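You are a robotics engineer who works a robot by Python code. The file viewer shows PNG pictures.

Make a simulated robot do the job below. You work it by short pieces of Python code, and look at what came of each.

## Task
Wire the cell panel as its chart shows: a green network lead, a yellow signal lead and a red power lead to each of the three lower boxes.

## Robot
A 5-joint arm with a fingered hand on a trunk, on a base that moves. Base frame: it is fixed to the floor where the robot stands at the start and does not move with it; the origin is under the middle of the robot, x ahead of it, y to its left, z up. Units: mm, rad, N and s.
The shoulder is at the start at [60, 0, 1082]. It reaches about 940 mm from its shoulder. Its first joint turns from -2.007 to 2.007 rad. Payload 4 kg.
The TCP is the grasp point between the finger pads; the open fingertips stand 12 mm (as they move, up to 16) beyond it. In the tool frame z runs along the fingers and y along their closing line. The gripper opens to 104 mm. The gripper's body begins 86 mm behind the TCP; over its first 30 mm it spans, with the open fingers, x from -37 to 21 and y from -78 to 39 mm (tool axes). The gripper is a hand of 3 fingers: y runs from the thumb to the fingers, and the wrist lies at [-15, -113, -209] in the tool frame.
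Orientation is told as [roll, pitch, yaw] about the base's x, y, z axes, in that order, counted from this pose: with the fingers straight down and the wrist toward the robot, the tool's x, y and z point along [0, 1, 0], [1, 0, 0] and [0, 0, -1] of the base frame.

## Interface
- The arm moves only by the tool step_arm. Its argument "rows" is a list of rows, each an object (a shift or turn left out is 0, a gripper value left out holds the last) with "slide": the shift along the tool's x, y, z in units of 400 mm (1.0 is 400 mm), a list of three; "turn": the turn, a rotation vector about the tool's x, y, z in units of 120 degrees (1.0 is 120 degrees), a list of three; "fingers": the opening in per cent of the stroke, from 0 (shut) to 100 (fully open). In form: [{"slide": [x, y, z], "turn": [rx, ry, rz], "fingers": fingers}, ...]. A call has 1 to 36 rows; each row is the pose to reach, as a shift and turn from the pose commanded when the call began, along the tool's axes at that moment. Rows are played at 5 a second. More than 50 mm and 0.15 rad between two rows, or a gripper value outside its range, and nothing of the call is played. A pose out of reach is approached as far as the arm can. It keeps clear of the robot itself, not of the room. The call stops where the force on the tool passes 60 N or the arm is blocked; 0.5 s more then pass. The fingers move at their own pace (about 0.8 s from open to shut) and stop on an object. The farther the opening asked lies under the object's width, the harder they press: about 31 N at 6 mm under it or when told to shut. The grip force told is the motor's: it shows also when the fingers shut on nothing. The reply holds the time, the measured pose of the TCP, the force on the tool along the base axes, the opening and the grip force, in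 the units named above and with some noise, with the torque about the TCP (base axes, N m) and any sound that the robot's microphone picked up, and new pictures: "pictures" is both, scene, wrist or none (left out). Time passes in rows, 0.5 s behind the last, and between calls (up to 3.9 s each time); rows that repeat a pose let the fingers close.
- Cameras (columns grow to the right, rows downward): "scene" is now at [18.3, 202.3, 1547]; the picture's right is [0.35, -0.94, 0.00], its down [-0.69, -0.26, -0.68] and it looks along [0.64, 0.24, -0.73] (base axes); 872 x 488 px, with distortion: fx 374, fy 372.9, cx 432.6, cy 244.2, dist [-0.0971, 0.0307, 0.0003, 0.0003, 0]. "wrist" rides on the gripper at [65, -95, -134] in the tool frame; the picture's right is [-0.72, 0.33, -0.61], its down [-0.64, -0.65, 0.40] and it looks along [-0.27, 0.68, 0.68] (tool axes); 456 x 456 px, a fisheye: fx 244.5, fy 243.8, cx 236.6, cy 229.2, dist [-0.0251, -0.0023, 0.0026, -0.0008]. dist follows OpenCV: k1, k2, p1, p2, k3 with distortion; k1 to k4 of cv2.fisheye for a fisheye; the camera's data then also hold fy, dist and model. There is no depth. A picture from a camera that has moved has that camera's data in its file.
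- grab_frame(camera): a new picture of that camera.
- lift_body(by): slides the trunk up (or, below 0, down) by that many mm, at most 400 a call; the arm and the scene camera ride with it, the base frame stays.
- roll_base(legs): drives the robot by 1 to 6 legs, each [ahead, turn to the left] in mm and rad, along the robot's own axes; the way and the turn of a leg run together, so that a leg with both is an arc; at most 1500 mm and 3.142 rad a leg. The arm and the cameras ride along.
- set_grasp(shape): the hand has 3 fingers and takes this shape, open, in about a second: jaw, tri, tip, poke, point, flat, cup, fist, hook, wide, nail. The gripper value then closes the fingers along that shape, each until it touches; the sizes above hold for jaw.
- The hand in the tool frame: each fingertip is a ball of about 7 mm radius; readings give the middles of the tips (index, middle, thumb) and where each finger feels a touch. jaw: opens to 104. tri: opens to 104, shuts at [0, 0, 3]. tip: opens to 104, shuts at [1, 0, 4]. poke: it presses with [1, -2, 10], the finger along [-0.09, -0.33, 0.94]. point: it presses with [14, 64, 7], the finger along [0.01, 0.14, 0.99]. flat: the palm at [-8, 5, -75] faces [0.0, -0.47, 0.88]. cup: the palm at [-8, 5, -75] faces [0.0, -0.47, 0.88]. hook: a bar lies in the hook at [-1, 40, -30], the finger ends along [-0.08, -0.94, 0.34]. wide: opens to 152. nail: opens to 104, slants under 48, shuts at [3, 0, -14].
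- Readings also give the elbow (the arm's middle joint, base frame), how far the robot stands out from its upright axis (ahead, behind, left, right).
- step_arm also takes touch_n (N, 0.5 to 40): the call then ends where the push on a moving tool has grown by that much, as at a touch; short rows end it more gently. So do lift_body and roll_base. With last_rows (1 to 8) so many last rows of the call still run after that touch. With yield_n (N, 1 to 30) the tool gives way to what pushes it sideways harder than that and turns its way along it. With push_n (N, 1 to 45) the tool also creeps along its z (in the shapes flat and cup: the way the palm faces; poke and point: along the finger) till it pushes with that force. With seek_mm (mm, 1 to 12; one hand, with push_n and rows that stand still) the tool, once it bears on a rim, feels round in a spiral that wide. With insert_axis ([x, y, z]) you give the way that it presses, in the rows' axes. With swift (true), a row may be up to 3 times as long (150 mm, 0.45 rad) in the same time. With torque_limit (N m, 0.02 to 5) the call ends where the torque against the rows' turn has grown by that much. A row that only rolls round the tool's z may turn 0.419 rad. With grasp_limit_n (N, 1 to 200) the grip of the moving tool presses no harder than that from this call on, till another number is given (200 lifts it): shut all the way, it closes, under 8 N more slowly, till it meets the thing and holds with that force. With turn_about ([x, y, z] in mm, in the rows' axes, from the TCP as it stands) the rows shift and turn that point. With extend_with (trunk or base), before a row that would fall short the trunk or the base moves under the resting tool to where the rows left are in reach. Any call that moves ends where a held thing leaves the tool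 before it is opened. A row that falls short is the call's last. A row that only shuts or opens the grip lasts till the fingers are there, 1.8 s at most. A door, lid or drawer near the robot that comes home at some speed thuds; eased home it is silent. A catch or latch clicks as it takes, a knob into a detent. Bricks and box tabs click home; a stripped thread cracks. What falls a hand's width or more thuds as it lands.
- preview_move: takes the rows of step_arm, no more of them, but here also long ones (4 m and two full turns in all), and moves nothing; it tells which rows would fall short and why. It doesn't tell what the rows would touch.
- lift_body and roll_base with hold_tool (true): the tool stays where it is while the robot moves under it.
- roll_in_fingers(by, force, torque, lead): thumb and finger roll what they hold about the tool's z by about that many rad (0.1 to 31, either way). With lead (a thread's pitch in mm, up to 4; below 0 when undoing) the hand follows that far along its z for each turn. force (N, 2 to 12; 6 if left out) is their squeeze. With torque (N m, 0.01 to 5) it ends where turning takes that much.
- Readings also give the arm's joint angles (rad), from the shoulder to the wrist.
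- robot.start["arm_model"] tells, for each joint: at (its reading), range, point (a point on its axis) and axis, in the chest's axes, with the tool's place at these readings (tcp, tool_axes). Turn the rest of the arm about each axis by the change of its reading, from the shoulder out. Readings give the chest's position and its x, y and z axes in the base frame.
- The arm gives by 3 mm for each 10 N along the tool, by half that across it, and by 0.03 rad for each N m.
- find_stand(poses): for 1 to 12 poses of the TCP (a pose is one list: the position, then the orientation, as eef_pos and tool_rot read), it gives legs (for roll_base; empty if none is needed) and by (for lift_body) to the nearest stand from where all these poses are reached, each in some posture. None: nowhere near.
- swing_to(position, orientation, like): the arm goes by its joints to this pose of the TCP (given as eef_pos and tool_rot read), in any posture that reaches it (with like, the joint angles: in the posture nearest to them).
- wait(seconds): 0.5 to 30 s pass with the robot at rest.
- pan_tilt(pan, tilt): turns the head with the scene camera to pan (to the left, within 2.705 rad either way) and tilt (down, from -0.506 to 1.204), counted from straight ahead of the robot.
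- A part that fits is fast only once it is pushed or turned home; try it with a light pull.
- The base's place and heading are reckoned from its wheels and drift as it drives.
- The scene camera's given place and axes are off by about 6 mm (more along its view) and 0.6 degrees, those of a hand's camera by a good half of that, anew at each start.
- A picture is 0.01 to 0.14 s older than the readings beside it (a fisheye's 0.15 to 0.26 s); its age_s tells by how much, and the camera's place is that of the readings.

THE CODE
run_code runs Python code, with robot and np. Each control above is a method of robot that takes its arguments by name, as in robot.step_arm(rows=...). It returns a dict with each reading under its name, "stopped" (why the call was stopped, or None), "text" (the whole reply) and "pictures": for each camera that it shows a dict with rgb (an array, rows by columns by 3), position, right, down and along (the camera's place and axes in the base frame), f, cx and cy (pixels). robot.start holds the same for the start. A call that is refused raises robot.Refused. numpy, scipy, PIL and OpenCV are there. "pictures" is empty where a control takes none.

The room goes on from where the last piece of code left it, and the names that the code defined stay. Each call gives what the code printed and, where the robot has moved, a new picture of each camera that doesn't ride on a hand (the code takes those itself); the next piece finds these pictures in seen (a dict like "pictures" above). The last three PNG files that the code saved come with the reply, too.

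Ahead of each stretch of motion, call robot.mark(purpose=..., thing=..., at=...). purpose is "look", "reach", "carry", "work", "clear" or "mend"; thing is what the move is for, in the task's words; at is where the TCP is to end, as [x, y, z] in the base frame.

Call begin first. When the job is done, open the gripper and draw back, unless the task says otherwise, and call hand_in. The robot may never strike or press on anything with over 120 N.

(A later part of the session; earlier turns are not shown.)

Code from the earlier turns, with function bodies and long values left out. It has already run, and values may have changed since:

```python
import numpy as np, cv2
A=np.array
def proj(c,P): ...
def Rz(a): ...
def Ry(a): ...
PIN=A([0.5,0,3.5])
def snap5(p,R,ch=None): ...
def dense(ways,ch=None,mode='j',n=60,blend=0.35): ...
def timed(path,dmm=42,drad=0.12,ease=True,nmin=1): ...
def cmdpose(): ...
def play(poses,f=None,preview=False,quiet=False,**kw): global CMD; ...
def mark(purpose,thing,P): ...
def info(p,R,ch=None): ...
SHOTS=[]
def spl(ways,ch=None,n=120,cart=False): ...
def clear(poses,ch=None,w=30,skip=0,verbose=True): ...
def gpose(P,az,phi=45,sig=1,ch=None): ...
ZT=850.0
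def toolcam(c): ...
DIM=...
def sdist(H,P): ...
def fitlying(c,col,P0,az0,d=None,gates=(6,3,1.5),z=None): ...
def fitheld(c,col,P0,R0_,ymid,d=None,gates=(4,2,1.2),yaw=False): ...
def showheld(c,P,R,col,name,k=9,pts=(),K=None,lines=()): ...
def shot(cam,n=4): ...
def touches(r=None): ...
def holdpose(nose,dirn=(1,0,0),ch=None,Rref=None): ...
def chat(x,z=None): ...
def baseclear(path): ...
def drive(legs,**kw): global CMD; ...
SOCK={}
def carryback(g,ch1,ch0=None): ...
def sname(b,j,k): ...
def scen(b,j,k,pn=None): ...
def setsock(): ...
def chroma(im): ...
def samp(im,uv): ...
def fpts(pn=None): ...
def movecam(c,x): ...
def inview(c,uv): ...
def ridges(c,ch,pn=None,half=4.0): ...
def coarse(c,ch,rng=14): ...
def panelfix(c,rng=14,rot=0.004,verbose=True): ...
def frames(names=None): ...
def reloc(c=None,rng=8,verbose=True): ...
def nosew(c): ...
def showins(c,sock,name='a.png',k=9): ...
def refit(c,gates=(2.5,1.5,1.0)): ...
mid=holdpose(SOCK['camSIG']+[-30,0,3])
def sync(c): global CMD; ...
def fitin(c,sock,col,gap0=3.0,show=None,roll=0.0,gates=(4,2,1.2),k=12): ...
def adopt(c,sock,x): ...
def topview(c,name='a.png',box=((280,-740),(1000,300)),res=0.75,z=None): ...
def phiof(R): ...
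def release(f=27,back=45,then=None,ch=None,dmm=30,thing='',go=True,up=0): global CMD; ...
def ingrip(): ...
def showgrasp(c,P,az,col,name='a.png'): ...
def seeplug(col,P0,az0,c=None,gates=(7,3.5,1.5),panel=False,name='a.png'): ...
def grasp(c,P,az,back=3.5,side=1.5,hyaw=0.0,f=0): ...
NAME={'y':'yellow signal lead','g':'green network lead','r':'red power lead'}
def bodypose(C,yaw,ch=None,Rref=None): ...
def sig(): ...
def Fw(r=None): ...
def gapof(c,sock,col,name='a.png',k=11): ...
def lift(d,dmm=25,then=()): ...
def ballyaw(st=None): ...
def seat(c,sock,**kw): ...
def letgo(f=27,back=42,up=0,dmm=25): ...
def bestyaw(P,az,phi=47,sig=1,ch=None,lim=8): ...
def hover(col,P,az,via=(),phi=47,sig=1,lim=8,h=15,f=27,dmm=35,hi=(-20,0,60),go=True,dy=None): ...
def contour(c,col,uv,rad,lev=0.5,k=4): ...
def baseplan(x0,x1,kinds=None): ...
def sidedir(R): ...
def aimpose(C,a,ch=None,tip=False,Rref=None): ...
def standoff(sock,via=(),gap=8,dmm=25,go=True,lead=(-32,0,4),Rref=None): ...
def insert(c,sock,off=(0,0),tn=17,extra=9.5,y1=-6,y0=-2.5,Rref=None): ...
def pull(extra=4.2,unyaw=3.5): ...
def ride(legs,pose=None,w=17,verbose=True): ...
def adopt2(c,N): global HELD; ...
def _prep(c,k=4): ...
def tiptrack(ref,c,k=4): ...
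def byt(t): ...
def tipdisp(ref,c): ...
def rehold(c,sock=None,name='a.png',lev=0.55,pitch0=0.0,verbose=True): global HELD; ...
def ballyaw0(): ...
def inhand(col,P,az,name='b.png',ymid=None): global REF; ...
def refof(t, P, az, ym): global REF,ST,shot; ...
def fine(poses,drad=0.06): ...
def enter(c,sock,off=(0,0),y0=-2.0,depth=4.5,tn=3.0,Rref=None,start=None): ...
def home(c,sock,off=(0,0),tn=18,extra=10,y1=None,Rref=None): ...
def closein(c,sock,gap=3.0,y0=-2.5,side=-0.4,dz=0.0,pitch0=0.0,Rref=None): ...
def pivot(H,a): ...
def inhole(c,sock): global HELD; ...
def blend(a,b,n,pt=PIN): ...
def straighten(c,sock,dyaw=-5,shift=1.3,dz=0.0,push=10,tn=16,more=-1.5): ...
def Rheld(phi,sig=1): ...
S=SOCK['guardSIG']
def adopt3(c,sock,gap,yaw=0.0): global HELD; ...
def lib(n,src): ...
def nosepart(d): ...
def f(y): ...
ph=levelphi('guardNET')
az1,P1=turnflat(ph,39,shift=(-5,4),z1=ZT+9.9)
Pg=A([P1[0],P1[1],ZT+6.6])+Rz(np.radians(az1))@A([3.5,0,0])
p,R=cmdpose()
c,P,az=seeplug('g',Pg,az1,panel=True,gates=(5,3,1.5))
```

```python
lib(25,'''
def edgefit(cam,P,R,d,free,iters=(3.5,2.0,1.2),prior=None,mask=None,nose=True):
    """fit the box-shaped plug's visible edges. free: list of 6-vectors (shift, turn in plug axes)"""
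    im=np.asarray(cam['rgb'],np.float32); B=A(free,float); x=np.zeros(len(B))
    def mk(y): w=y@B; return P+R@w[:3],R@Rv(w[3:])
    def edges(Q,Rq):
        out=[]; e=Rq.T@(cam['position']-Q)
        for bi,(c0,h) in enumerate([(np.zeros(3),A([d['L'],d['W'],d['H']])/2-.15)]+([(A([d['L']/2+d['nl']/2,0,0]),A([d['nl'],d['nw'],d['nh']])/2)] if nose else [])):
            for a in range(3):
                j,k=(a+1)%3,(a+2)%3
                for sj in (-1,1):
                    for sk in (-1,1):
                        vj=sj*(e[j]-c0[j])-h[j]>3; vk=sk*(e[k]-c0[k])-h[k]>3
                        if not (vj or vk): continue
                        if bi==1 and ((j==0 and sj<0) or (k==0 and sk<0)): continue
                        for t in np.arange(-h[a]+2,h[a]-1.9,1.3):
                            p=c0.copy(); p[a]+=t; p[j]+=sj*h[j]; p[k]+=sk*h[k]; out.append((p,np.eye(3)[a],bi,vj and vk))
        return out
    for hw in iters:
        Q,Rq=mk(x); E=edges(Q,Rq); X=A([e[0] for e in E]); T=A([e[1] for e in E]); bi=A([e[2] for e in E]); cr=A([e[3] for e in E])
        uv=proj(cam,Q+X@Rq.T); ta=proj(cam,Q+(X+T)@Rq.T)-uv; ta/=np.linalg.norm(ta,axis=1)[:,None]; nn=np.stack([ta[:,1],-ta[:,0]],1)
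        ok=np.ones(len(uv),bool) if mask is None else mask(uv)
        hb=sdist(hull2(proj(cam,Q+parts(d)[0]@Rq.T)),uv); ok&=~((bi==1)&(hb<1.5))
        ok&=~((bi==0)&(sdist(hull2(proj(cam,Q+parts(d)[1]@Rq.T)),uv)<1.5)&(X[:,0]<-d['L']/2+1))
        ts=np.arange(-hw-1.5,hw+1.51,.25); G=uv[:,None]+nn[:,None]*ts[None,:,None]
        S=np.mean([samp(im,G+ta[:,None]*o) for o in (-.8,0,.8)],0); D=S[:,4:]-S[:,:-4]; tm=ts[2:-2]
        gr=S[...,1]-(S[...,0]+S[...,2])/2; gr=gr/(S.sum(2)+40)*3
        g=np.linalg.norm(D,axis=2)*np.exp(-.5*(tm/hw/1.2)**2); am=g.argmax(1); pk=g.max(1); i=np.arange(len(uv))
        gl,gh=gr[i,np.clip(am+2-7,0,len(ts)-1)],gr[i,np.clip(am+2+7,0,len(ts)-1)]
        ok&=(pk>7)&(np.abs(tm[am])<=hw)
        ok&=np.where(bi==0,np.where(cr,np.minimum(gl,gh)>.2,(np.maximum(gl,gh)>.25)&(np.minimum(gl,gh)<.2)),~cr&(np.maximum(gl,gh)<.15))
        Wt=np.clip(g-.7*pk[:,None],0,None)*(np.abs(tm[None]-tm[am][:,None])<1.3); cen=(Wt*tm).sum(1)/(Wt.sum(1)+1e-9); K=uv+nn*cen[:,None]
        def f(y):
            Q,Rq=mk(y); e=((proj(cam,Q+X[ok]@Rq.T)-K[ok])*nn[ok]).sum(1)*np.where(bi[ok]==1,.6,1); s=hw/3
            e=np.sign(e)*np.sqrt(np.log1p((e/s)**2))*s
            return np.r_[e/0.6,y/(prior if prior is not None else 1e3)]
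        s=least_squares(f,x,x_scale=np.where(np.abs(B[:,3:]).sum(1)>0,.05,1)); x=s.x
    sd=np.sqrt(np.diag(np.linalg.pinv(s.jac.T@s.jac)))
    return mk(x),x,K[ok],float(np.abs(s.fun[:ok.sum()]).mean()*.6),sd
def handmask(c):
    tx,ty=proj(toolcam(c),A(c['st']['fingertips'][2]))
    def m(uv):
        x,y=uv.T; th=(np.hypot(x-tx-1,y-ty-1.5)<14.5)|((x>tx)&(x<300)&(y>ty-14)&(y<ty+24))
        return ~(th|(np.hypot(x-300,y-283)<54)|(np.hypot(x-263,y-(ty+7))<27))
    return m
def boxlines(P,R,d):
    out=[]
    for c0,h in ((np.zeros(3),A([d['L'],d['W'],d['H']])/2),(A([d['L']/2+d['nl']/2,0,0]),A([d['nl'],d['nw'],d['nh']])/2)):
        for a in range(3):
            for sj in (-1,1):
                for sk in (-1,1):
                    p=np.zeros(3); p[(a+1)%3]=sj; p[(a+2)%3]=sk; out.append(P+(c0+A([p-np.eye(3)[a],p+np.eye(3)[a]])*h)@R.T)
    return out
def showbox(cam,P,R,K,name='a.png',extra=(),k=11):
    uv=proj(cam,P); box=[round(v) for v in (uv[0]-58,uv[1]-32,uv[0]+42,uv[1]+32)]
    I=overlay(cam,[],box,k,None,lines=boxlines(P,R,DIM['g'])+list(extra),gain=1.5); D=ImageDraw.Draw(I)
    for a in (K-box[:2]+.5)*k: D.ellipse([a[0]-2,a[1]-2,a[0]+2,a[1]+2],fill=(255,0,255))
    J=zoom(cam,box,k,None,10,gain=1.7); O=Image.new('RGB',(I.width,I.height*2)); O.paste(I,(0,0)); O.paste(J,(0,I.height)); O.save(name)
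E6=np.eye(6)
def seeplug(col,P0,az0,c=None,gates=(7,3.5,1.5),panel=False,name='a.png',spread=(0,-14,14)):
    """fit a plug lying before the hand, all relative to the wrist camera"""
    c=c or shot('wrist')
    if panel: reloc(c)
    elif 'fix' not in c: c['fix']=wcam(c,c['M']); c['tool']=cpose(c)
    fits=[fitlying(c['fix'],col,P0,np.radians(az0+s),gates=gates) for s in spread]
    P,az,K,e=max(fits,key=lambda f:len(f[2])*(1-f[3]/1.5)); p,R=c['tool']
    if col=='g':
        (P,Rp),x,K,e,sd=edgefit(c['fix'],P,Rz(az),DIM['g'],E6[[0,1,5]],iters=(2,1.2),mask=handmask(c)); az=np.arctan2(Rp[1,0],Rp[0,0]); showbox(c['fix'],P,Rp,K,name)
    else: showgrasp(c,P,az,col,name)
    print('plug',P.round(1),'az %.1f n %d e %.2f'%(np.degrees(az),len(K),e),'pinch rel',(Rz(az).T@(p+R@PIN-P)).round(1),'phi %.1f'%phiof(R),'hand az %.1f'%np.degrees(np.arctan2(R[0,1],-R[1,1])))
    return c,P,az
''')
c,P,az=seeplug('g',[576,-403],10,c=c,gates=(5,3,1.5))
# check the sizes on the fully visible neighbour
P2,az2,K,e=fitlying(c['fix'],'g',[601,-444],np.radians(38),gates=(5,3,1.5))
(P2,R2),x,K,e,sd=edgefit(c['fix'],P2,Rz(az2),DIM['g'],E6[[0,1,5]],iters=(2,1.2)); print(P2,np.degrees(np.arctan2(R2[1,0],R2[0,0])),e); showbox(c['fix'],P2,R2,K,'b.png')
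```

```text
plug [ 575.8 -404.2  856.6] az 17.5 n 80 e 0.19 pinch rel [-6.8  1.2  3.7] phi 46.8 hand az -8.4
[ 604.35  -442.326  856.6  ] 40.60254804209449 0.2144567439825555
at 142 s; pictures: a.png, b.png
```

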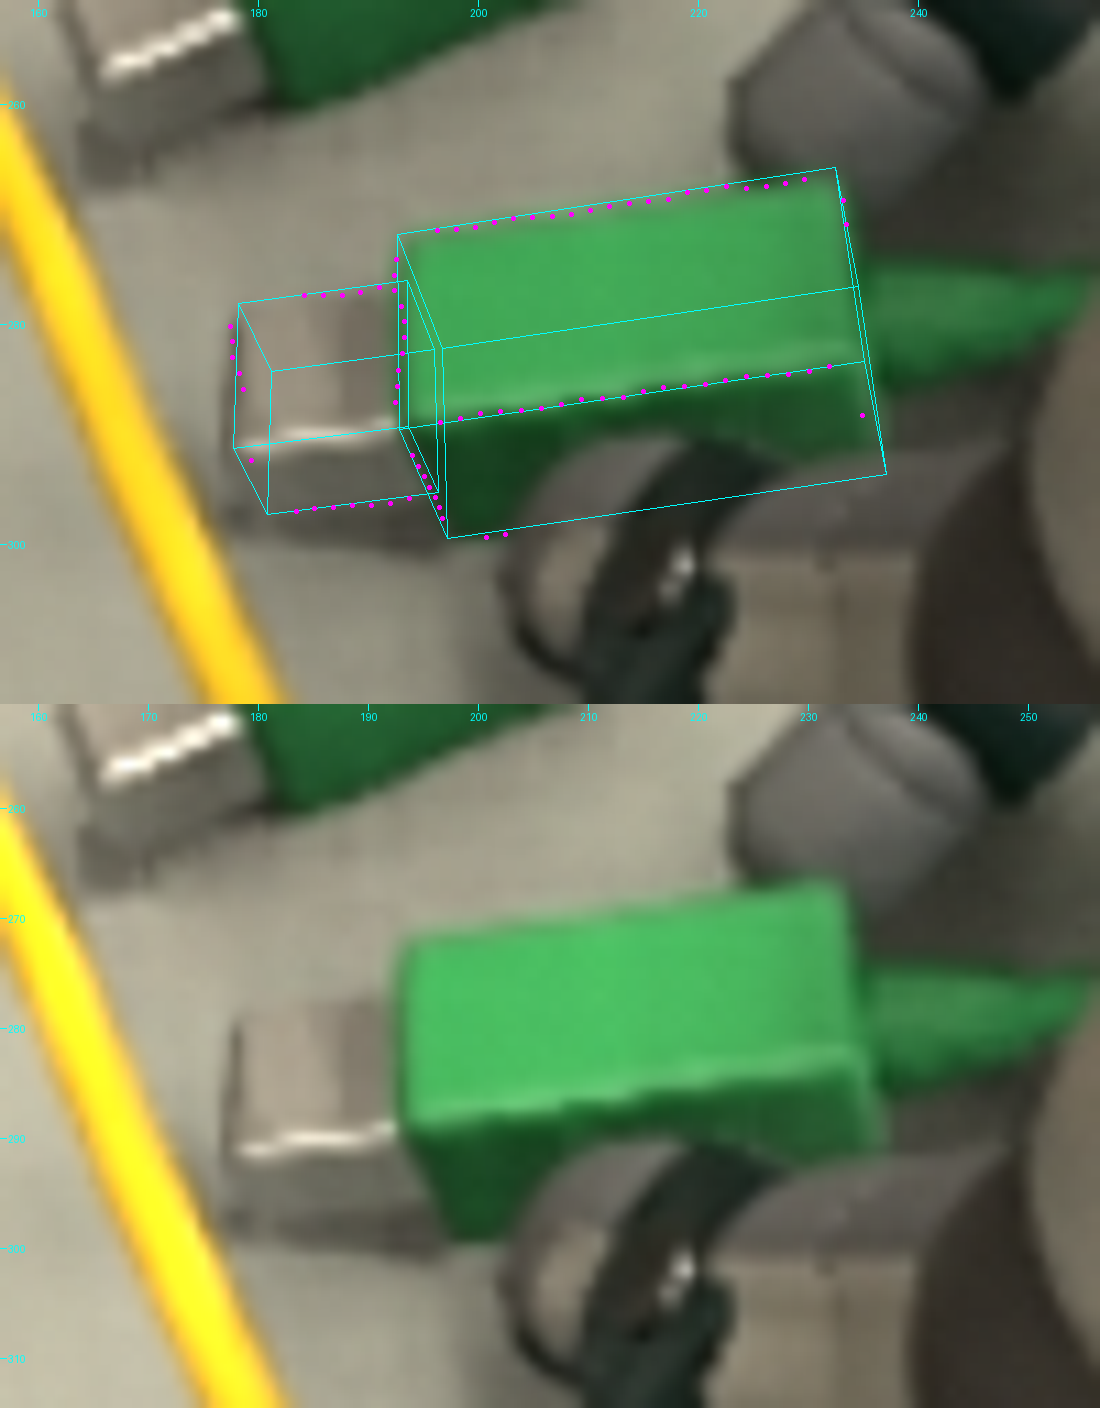

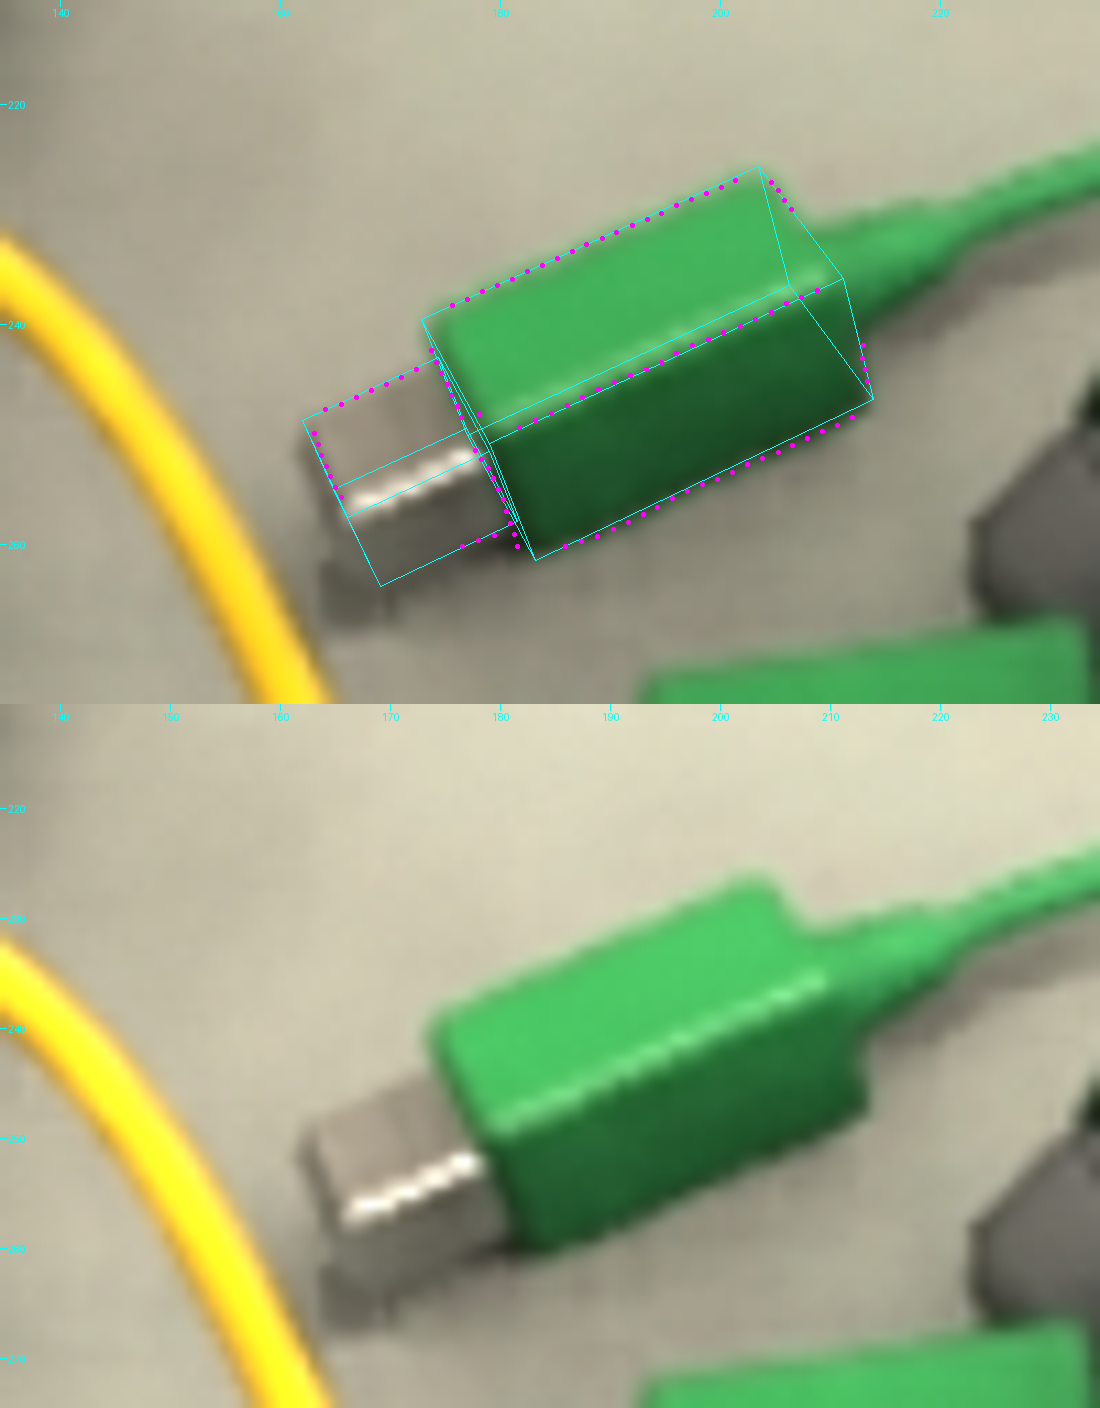

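```python
sync(c); Pp=P+Rz(az)@A([-3.5,0.0,0]); Pp[2]=ZT+10.0
g=gpose(Pp,np.degrees(az),25); g=(g[0]-g[1][:,1]*-0.5,g[1]); print(phiof(g[1]))
path=timed(dense([cmdpose(),g],mode='l'),drad=0.13)
mark('mend',NAME['g'],g[0])
r=play(path+[g,g],f=[23]*len(path)+[0,0],grasp_limit_n=4.5)
c=reloc(); (Q,Rq),x,K,e,sd=edgefit(c['fix'],P,Rz(az),DIM['g'],E6[[0,1,5]],mask=handmask(c)); showbox(c['fix'],Q,Rq,K)
p,R=c['tool']; print(x,e,'pinch rel',Rq.T@(p+R@PIN-Q))
```

```text
15.472163547812613
t 145.2 pinch [ 572.7 -407.1  861.7] F [ 0.1 -0.4  0.5] M [-0.04 -0.01 -0.01] w 6.1 g 4.6 tips [[-0.4, 10.7, 5.1], [-8.1, -2.8, -55.1], [-0.3, -14.9, 2.1]] stop None
    touch: [[-0.1, 6.7, 5.2], -, [-0.1, -9.2, 3.3]]
    joints allow a turn about the tool's z of: [0.0, 0.0]
    err to aim [ 0.1 -1.4  1.7] [-0.18 -0.18 -0.11]
panel n 101 med px 0.05 shift [ 1.2  1.9 -1.3] rot [-0.14  0.29 -0.05] sd [0.26 0.29 0.29]
[-0.186  0.411  0.032] 0.1650553200131682 pinch rel [-3.661 -0.367  2.94 ]
at 145 s; pictures: scene, a.png
```

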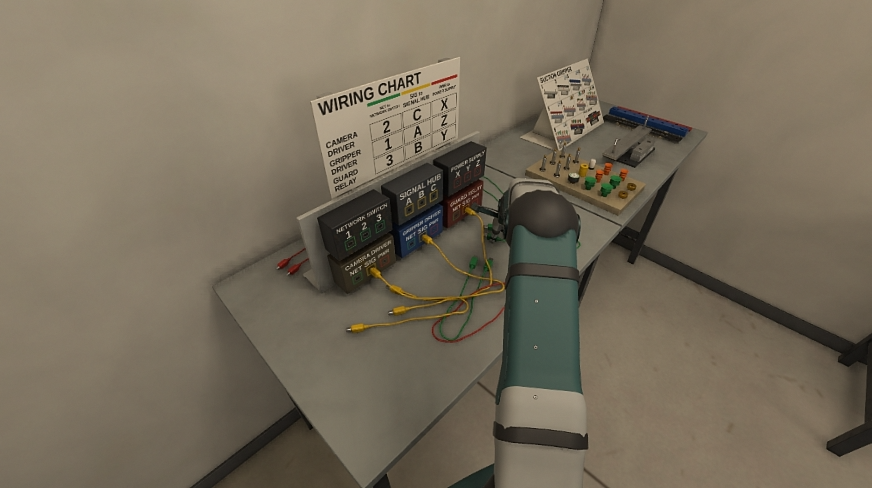

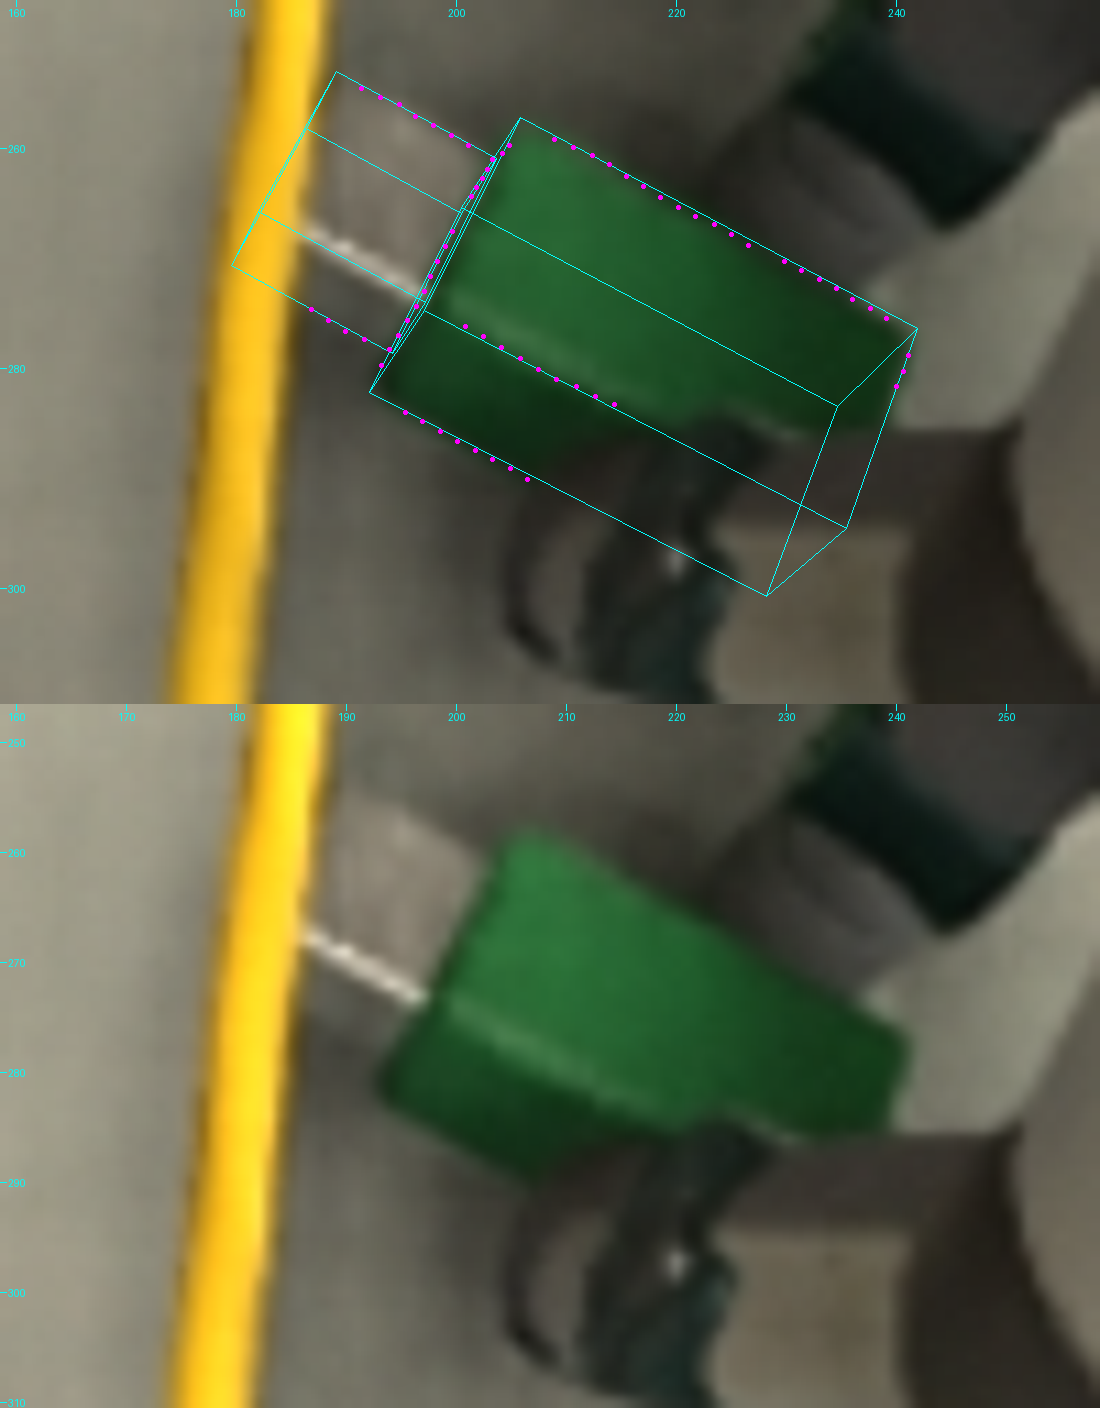

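```python
lib(26,'''
def heldinfo():
    Rt=HELD['R']; s=1 if Rt[0,0]>0 else -1
    return 'lean %.1f yaw %.1f roll %.1f pinch rel %s'%(np.degrees(np.arctan2(Rt[2,0],s*Rt[0,0])),np.degrees(np.arcsin(-Rt[1,0])),np.degrees(np.arcsin(-Rt[1,2])),(Rt.T@(PIN-HELD['P'])).round(1))
def refitg(c,sock=None,name='a.png',starts=(0,.1,-.1),iters=(3,2,1.2,1.0)):
    """the green plug's pose in the hand, from its edges; it stays between the pads"""
    global HELD
    tc=toolcam(c); d=DIM['g']; best=None; P0,Rt=HELD['P'],HELD['R']; m=Rt.T@(PIN-P0)*[1,0,1]
    B=[E6[0],E6[1],E6[2]]+[np.r_[-np.cross(e,m),e] for e in np.eye(3)]
    for a in starts:
        Ra=Rt@Ry(-a); Pa=P0+Rt@m-Ra@m
        (Q,Rq),x,K,e,sd=edgefit(tc,Pa,Ra,d,B,iters=iters,prior=A([2,.8,.8,.06,.15,.06]),mask=handmask(c))
        sc=len(K)*(1-e/.8)
        if best is None or sc>best[0]: best=(sc,Q,Rq,K,e,sd)
    _,Q,Rq,K,e,sd=best; HELD=dict(HELD,P=Q,R=Rq); HELD['by']=float(np.degrees(np.arcsin(-Rq[1,0])))
    print('held:',heldinfo(),'n %d e %.2f'%(len(K),e),'sd',sd[:3].round(1),np.degrees(sd[3:]).round(1))
    if sock:
        p,R=c['tool']; S=SOCK[sock]; hole=[[S+[0,a*6.5,b*4.5] for a,b in ((1,1),(1,-1),(-1,-1),(-1,1),(1,1))]]
        showbox(c['fix'],p+R@Q,R@Rq,K,name,extra=hole); n,Rp=nosew(c)
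        print('nose - socket',(n-S).round(2),'yaw %.1f pitch %.1f roll %.1f'%tuple(np.degrees([Rp[1,0],Rp[2,0],np.arctan2(Rp[2,1],Rp[2,2])])))
    else: showbox(tc,Q,Rq,K,name)
''')
sync(c); mark('work',NAME['g'],[570,-405,860])
az1,P1=turnflat(50,18,shift=(0,0),z1=ZT+9.6)
c=reloc(); HELD=fakeheld('g',48,back=3.6,h=9.6); HELD['P'][1]=-1; refitg(c); p,R=c['tool']; print(p+R@PIN, (R@HELD['R']).round(3))
```

```text
clear {'table': (2.5, 8, 0)} qmargin 0.99 reach 0.866
lean 15.2 -> 50.0, az -> -9.5
t 147.4 pinch [ 573.1 -405.8  859. ] F [0.  0.1 0.3] M [-0.02  0.02 -0.03] w 5.5 g 4.2 tips [[1.6, 8.3, 4.1], [-7.9, -3.9, -55.6], [1.3, -12.1, 3.2]] stop None
    touch: [[0.9, 5.3, 3.6], -, [1.1, -10.0, 3.4]]
    joints allow a turn about the tool's z of: [0.0, 0.0]
    err to aim [ 1.  -0.4 -0.6] [ 0.5  -0.51 -0.17]
panel n 134 med px 0.06 shift [ 0.7 -1.  -0.3] rot [-0.02  0.26  0.04] sd [0.24 0.34 0.45]
held: lean 44.3 yaw 2.8 roll -2.0 pinch rel [-4.7 -0.4  2.3] n 73 e 0.20 sd [0.3 0.4 0.6] [1.2 1.2 1.1]
[ 573.349 -405.953  859.917] [[ 0.988  0.117 -0.104]
 [-0.12   0.992 -0.024]
 [ 0.101  0.037  0.994]]
at 147 s; pictures: scene, a.png
```

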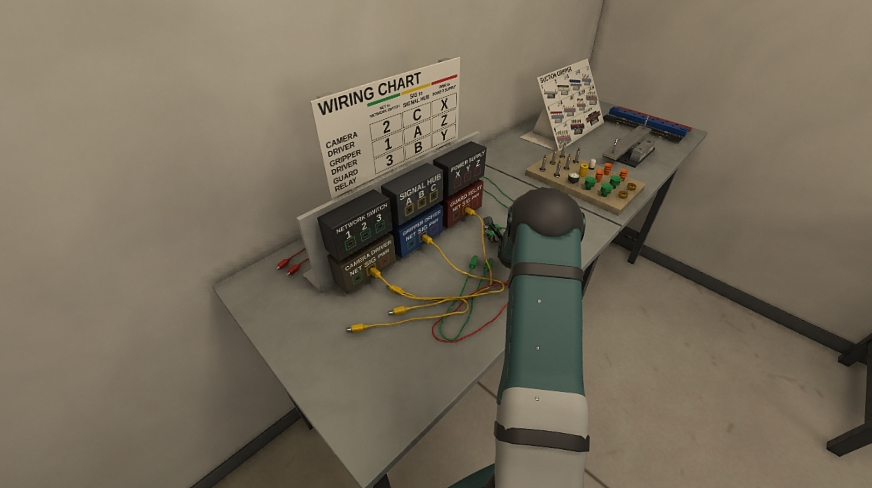

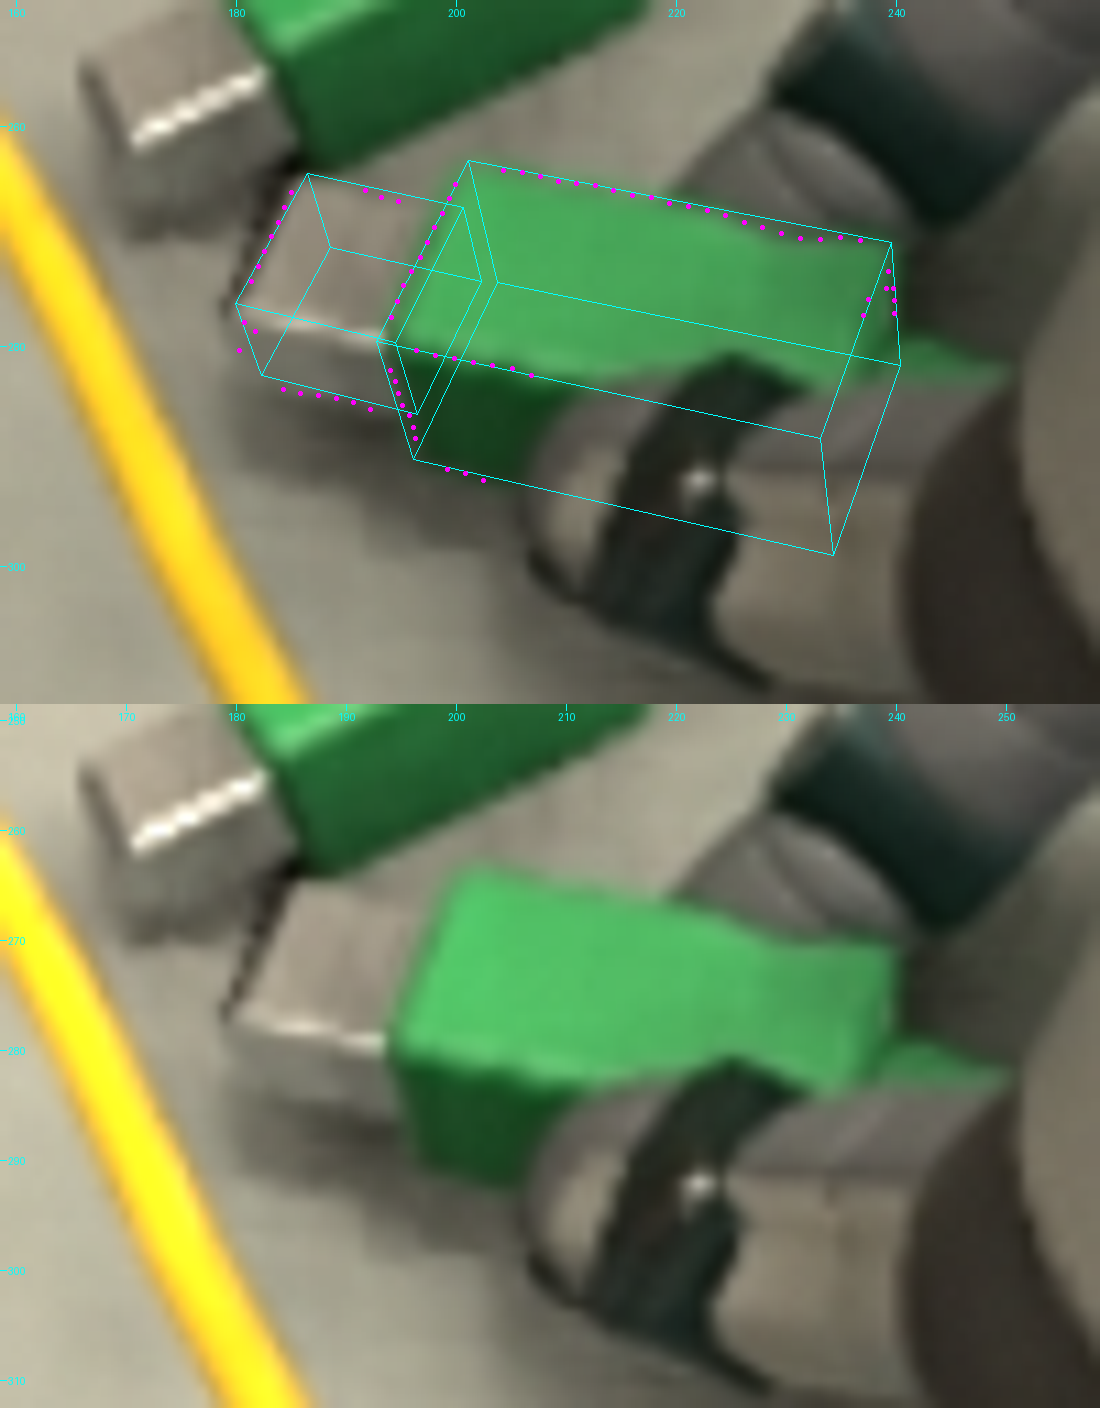

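```python
H0=dict(HELD)
for dl in (0,2,4,6,8):
    m=H0['R'].T@(PIN-H0['P'])*[1,0,1]; Ra=H0['R']@Ry(np.radians(dl)); HELD=dict(H0,R=Ra,P=H0['P']+H0['R']@m-Ra@m)
    print(dl,heldinfo(),[round(np.degrees(aimpose(SOCK['guardNET']+[2,0,0],y,tip=True)[2]),1) for y in (0,-1,-2)])
HELD=H0
p,R=cmdpose(); 
for ph in (52,55,57):
    g=flatpose(p+R@PIN,ph,-10); print(ph,g[2]); clear([g[:2]],w=17,skip=2)
```

```text
0 lean 44.3 yaw 2.8 roll -2.0 pinch rel [-4.7 -0.4  2.3] [np.float64(7.7), np.float64(9.6), np.float64(11.4)]
2 lean 46.3 yaw 2.9 roll -1.9 pinch rel [-4.7 -0.4  2.3] [np.float64(6.0), np.float64(8.0), np.float64(10.0)]
4 lean 48.3 yaw 2.9 roll -1.8 pinch rel [-4.7 -0.4  2.3] [np.float64(4.2), np.float64(6.4), np.float64(8.6)]
6 lean 50.3 yaw 3.0 roll -1.7 pinch rel [-4.7 -0.4  2.3] [np.float64(2.3), np.float64(4.8), np.float64(7.1)]
8 lean 52.3 yaw 3.0 roll -1.6 pinch rel [-4.7 -0.4  2.3] [np.float64(0.3), np.float64(3.0), np.float64(5.5)]
52 -10.230902211152664
clear {'table': (6.3, 0, 8)} qmargin 0.98 reach 0.773
55 -11.341813941867063
clear {'table': (4.9, 0, 8)} qmargin 0.96 reach 0.769
57 -12.012475692650387
clear {'table': (3.9, 0, 8)} qmargin 0.96 reach 0.766
at 147 s; pictures: none, as the robot has not moved
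```

```python
sync(c); p,R=cmdpose(); Pp=p+R@PIN; Pp[2]=ZT+9.6
poses=[flatpose(Pp,ph,-10)[:2] for ph in (52.5,55)]
play(poses,quiet=True)
mark('carry',NAME['g'],SOCK['guardNET']+[-40,0,0])
p,R=cmdpose(); a=snap5(p+A([0,2,14]),R); b=snap5(p+A([10,14,45]),R)
path=[(p,R)]*2+timed(spl([(p,R),a,b],cart=True),dmm=22)
r=play(path,f=0,grasp_limit_n=200)
c=reloc(); refitg(c)
```

```text
t 150.1 pinch [ 583.  -391.4  904. ] F [-0.9  0.2  0.8] M [ 0.01 -0.02  0.02] w 3.2 g 31.3 tips [[1.2, 6.6, 3.5], [-8.0, -3.3, -58.6], [0.9, -10.3, 2.8]] stop None
    touch: [[0.4, 6.6, 4.3], -, [0.8, -9.7, 1.9]]
    joints allow a turn about the tool's z of: [0.0, 0.0]
    err to aim [-0.4  0.5 -0.6] [-0.19 -0.14 -0.09]
panel n 180 med px 0.05 shift [0.6 0.1 0.4] rot [-0.01  0.34 -0.06] sd [0.2  0.25 0.3 ]
held: lean 39.0 yaw 5.5 roll -5.6 pinch rel [-4.5 -0.2  1.7] n 65 e 0.22 sd [0.4 0.5 0.6] [1.2 1.6 1.2]
at 150 s; pictures: scene, a.png
```

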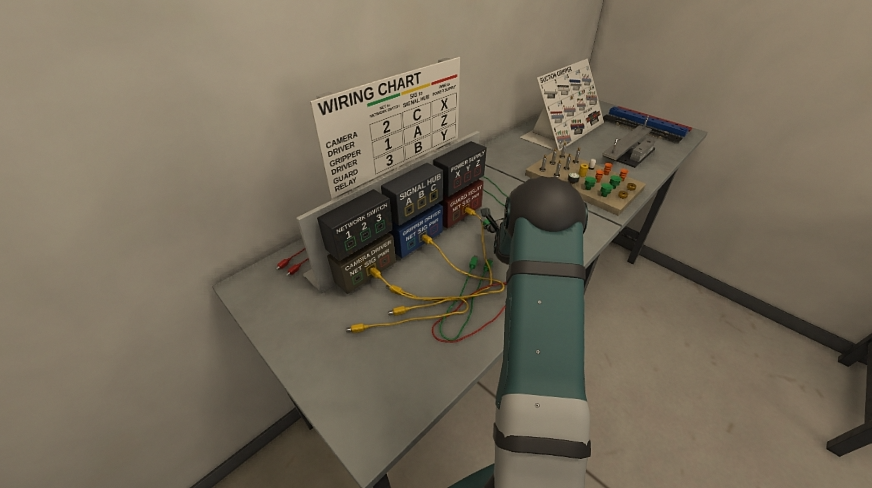

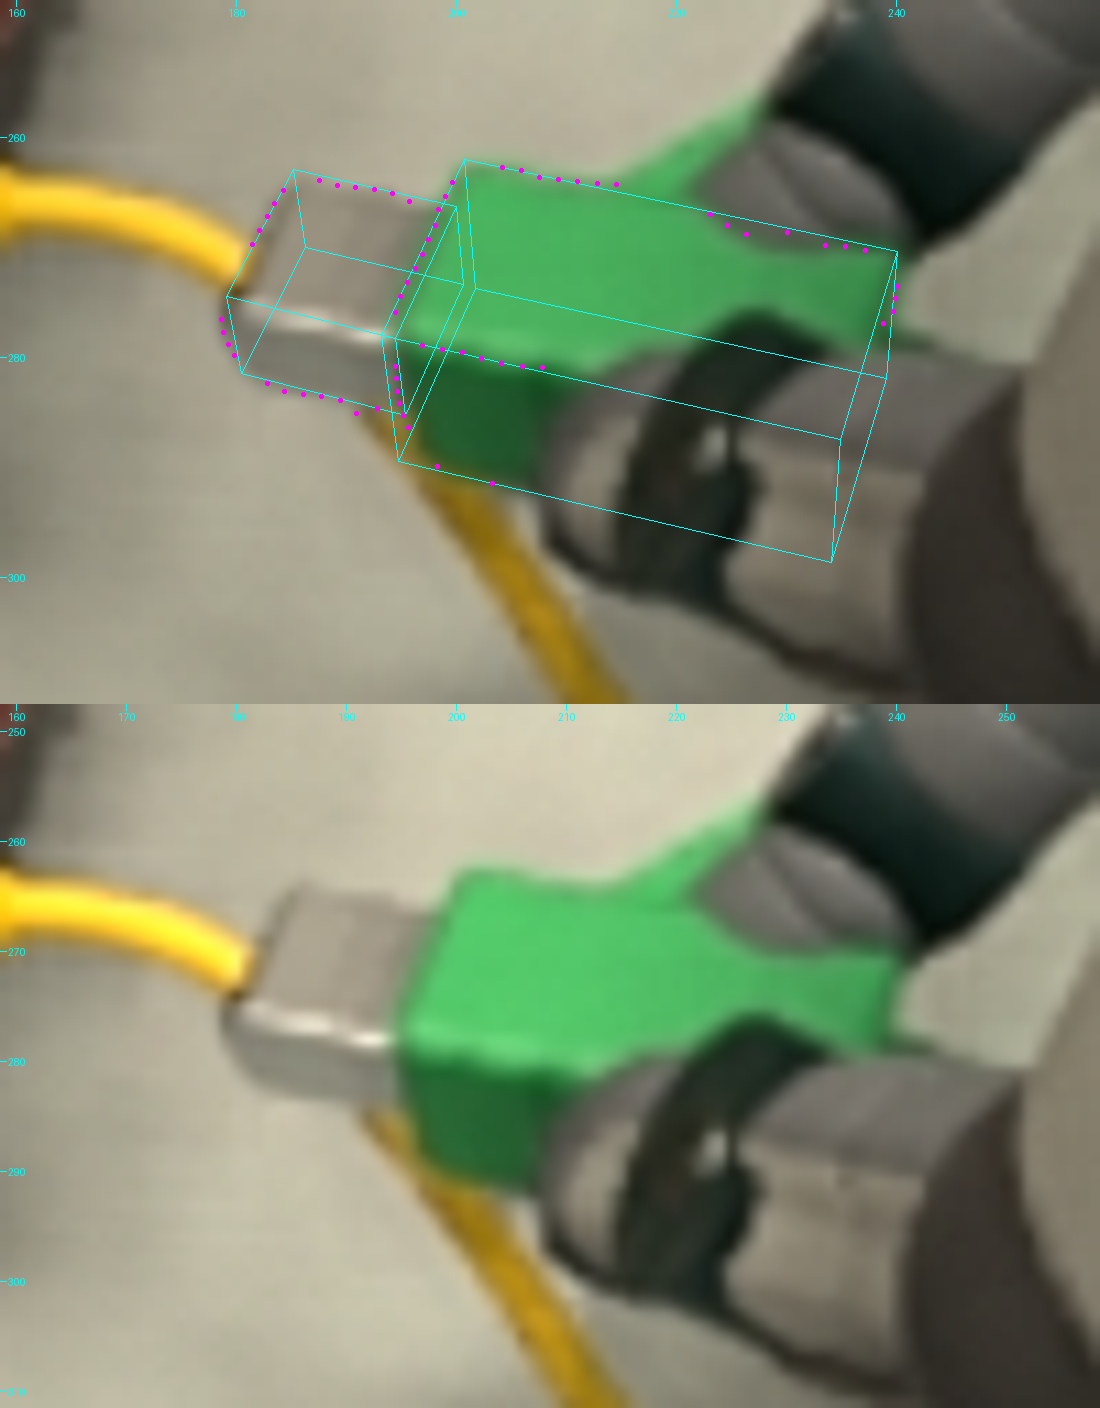

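```python
_hm=handmask
def handmask(c):
    m0=_hm(c); tc=toolcam(c); ix,iy=proj(tc,A(c['st']['fingertips'][0])); closed=c['st']['grasp_force']>1
    return (lambda uv: m0(uv)&~((np.abs(uv[:,0]-ix-2)<13)&(np.abs(uv[:,1]-iy)<9))) if closed else m0
def ang(Rp): return np.degrees([np.arctan2(Rp[1,0],Rp[0,0]),np.arcsin(Rp[2,0]),np.arctan2(Rp[2,1],Rp[2,2])]).round(1)
ws=[cc for cc in SHOTS if cc['model']=='fisheye' and cc['st']['clock']>130]
for cc in ws:
    t=cc['st']['clock']; cam=cc['fix']
    L_=[]
    if t<134: L_.append(([576.3,-408.9,856.6],39))
    if 141<t<142: L_.append(([575.8,-404.2,856.6],17.5))
    if 145<t<146: L_.append(([575.6,-403.8,856.6],19.3))
    if 139<t<148 and not 145<t<146: L_.append(([604.35,-442.3,856.6],40.6))
    for P,a in L_:
        (Q,Rq),x,K,e,sd=edgefit(cam,A(P),Rz(np.radians(a)),DIM['g'],E6,iters=(2,1.2,1),prior=A([2,.8,.8,.1,.15,.1]),mask=handmask(cc))
        print(round(t),P,'dP',(Q-P).round(1),'yaw,pitch,roll',ang(Rq),a,len(K),round(e,2))
for cc in ws[-2:]:
    HELD=fakeheld('g',44,back=4.6,h=9); HELD['P'][1]=-1.5; refitg(cc)
```

```text
133 [576.3, -408.9, 856.6] dP [-0.2 -0.2  0.3] yaw,pitch,roll [39.  -2.1  2.5] 39 79 0.16
140 [604.35, -442.3, 856.6] dP [-0.2  0.2  0.3] yaw,pitch,roll [40.6  0.8  1.3] 40.6 95 0.15
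142 [575.8, -404.2, 856.6] dP [0.  0.3 0.2] yaw,pitch,roll [19.1  2.5  1.6] 17.5 81 0.16
142 [604.35, -442.3, 856.6] dP [-0.4  0.3  0.4] yaw,pitch,roll [42.2  1.7  1.1] 40.6 110 0.16
145 [575.6, -403.8, 856.6] dP [-0.3  0.3  0.2] yaw,pitch,roll [19.3  0.9  2.4] 19.3 53 0.12
147 [604.35, -442.3, 856.6] dP [-0.2  0.4  0.3] yaw,pitch,roll [40.4  0.2  1.5] 40.6 105 0.16
held: lean 46.7 yaw 3.7 roll -0.9 pinch rel [-4.9 -0.2  1.5] n 53 e 0.17 sd [0.4 0.5 0.7] [1.2 1.7 1.3]
held: lean 41.9 yaw 6.0 roll -3.2 pinch rel [-4.6  0.2  1.1] n 53 e 0.17 sd [0.4 0.5 0.7] [1.3 1.9 1.3]
at 150 s; pictures: a.png
```

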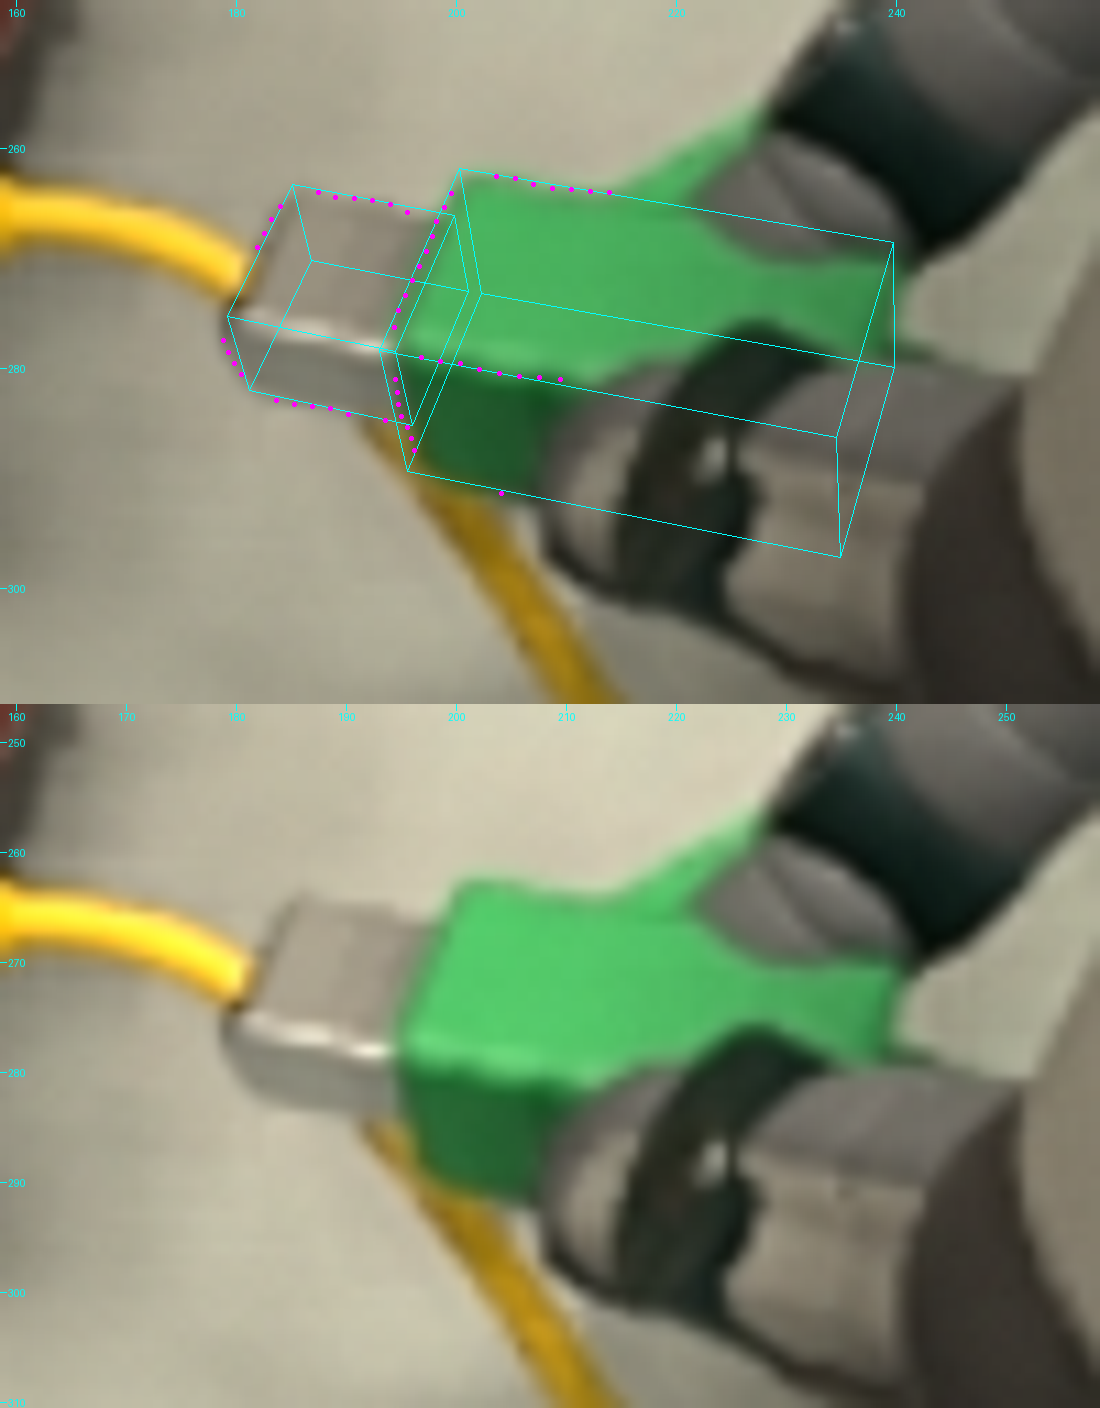

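```python
lib(27,'''
def handmask(c):
    tc=toolcam(c); tx,ty=proj(tc,A(c['st']['fingertips'][2])); ix,iy=proj(tc,A(c['st']['fingertips'][0])); closed=c['st']['grasp_force']>1
    def m(uv):
        x,y=uv.T; th=(np.hypot(x-tx-1,y-ty-1.5)<14.5)|((x>tx)&(x<300)&(y>ty-14)&(y<ty+24))
        bad=th|(np.hypot(x-300,y-283)<52)|(np.hypot(x-263,y-(ty+7))<25)
        if closed: bad|=((np.abs(x-ix)<9.5)&(np.abs(y-iy)<9))|((np.abs(x-ix)<16)&(x>ix)&(y<iy+2.2)&(y>iy-9))
        return ~bad
    return m
def dirn(yaw,pitch): return Rz(np.radians(yaw))@Ry(-np.radians(pitch))[:,0]
def aim2(N,yaw,pitch,ch=None): return holdpose(A(N,float),dirn(yaw,pitch),ch=ch)
def levelaim(N,roll=1.5,k=2.5,ch=None):
    """nose at N with that roll, shared out between yaw and pitch (pitch = k * yaw)"""
    s=sig(); f=lambda t:np.degrees(aim2(N,s*t,-k*t,ch)[2])-roll
    t=brentq(f,-3,7); return aim2(N,s*t,-k*t,ch),s*t,-k*t
''')
HELD=fakeheld('g',42,back=4.6,h=9); HELD['P'][1]=-1.3; refitg(c)
S=SOCK['guardNET']; g,yw,pt=levelaim(S+[-6,0,0]); print(yw,pt,info(*g[:2]))
sync(c); mid=aim2(S+[-30,2,12],yw,pt); p,R=cmdpose(); v1=snap5(p+[16,14,12],R)
path=timed(spl([(p,R),v1,mid[:2],g[:2]],cart=True),dmm=24); b,qm,rm=clear(path,w=17)
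print([ (x[0]+x[1]@PIN).round() for x in path])
```

```text
held: lean 41.7 yaw 6.3 roll -3.0 pinch rel [-4.5  0.3  1. ] n 56 e 0.18 sd [0.3 0.5 0.6] [1.3 1.8 1.3]
Traceback (most recent call last):
  File "code96", line 18, in <module>
    S=SOCK['guardNET']; g,yw,pt=levelaim(S+[-6,0,0]); print(yw,pt,info(*g[:2]))
                                ~~~~~~~~^^^^^^^^^^^^
ValueError: f(a) and f(b) must have different signs
at 150 s; pictures: a.png
```

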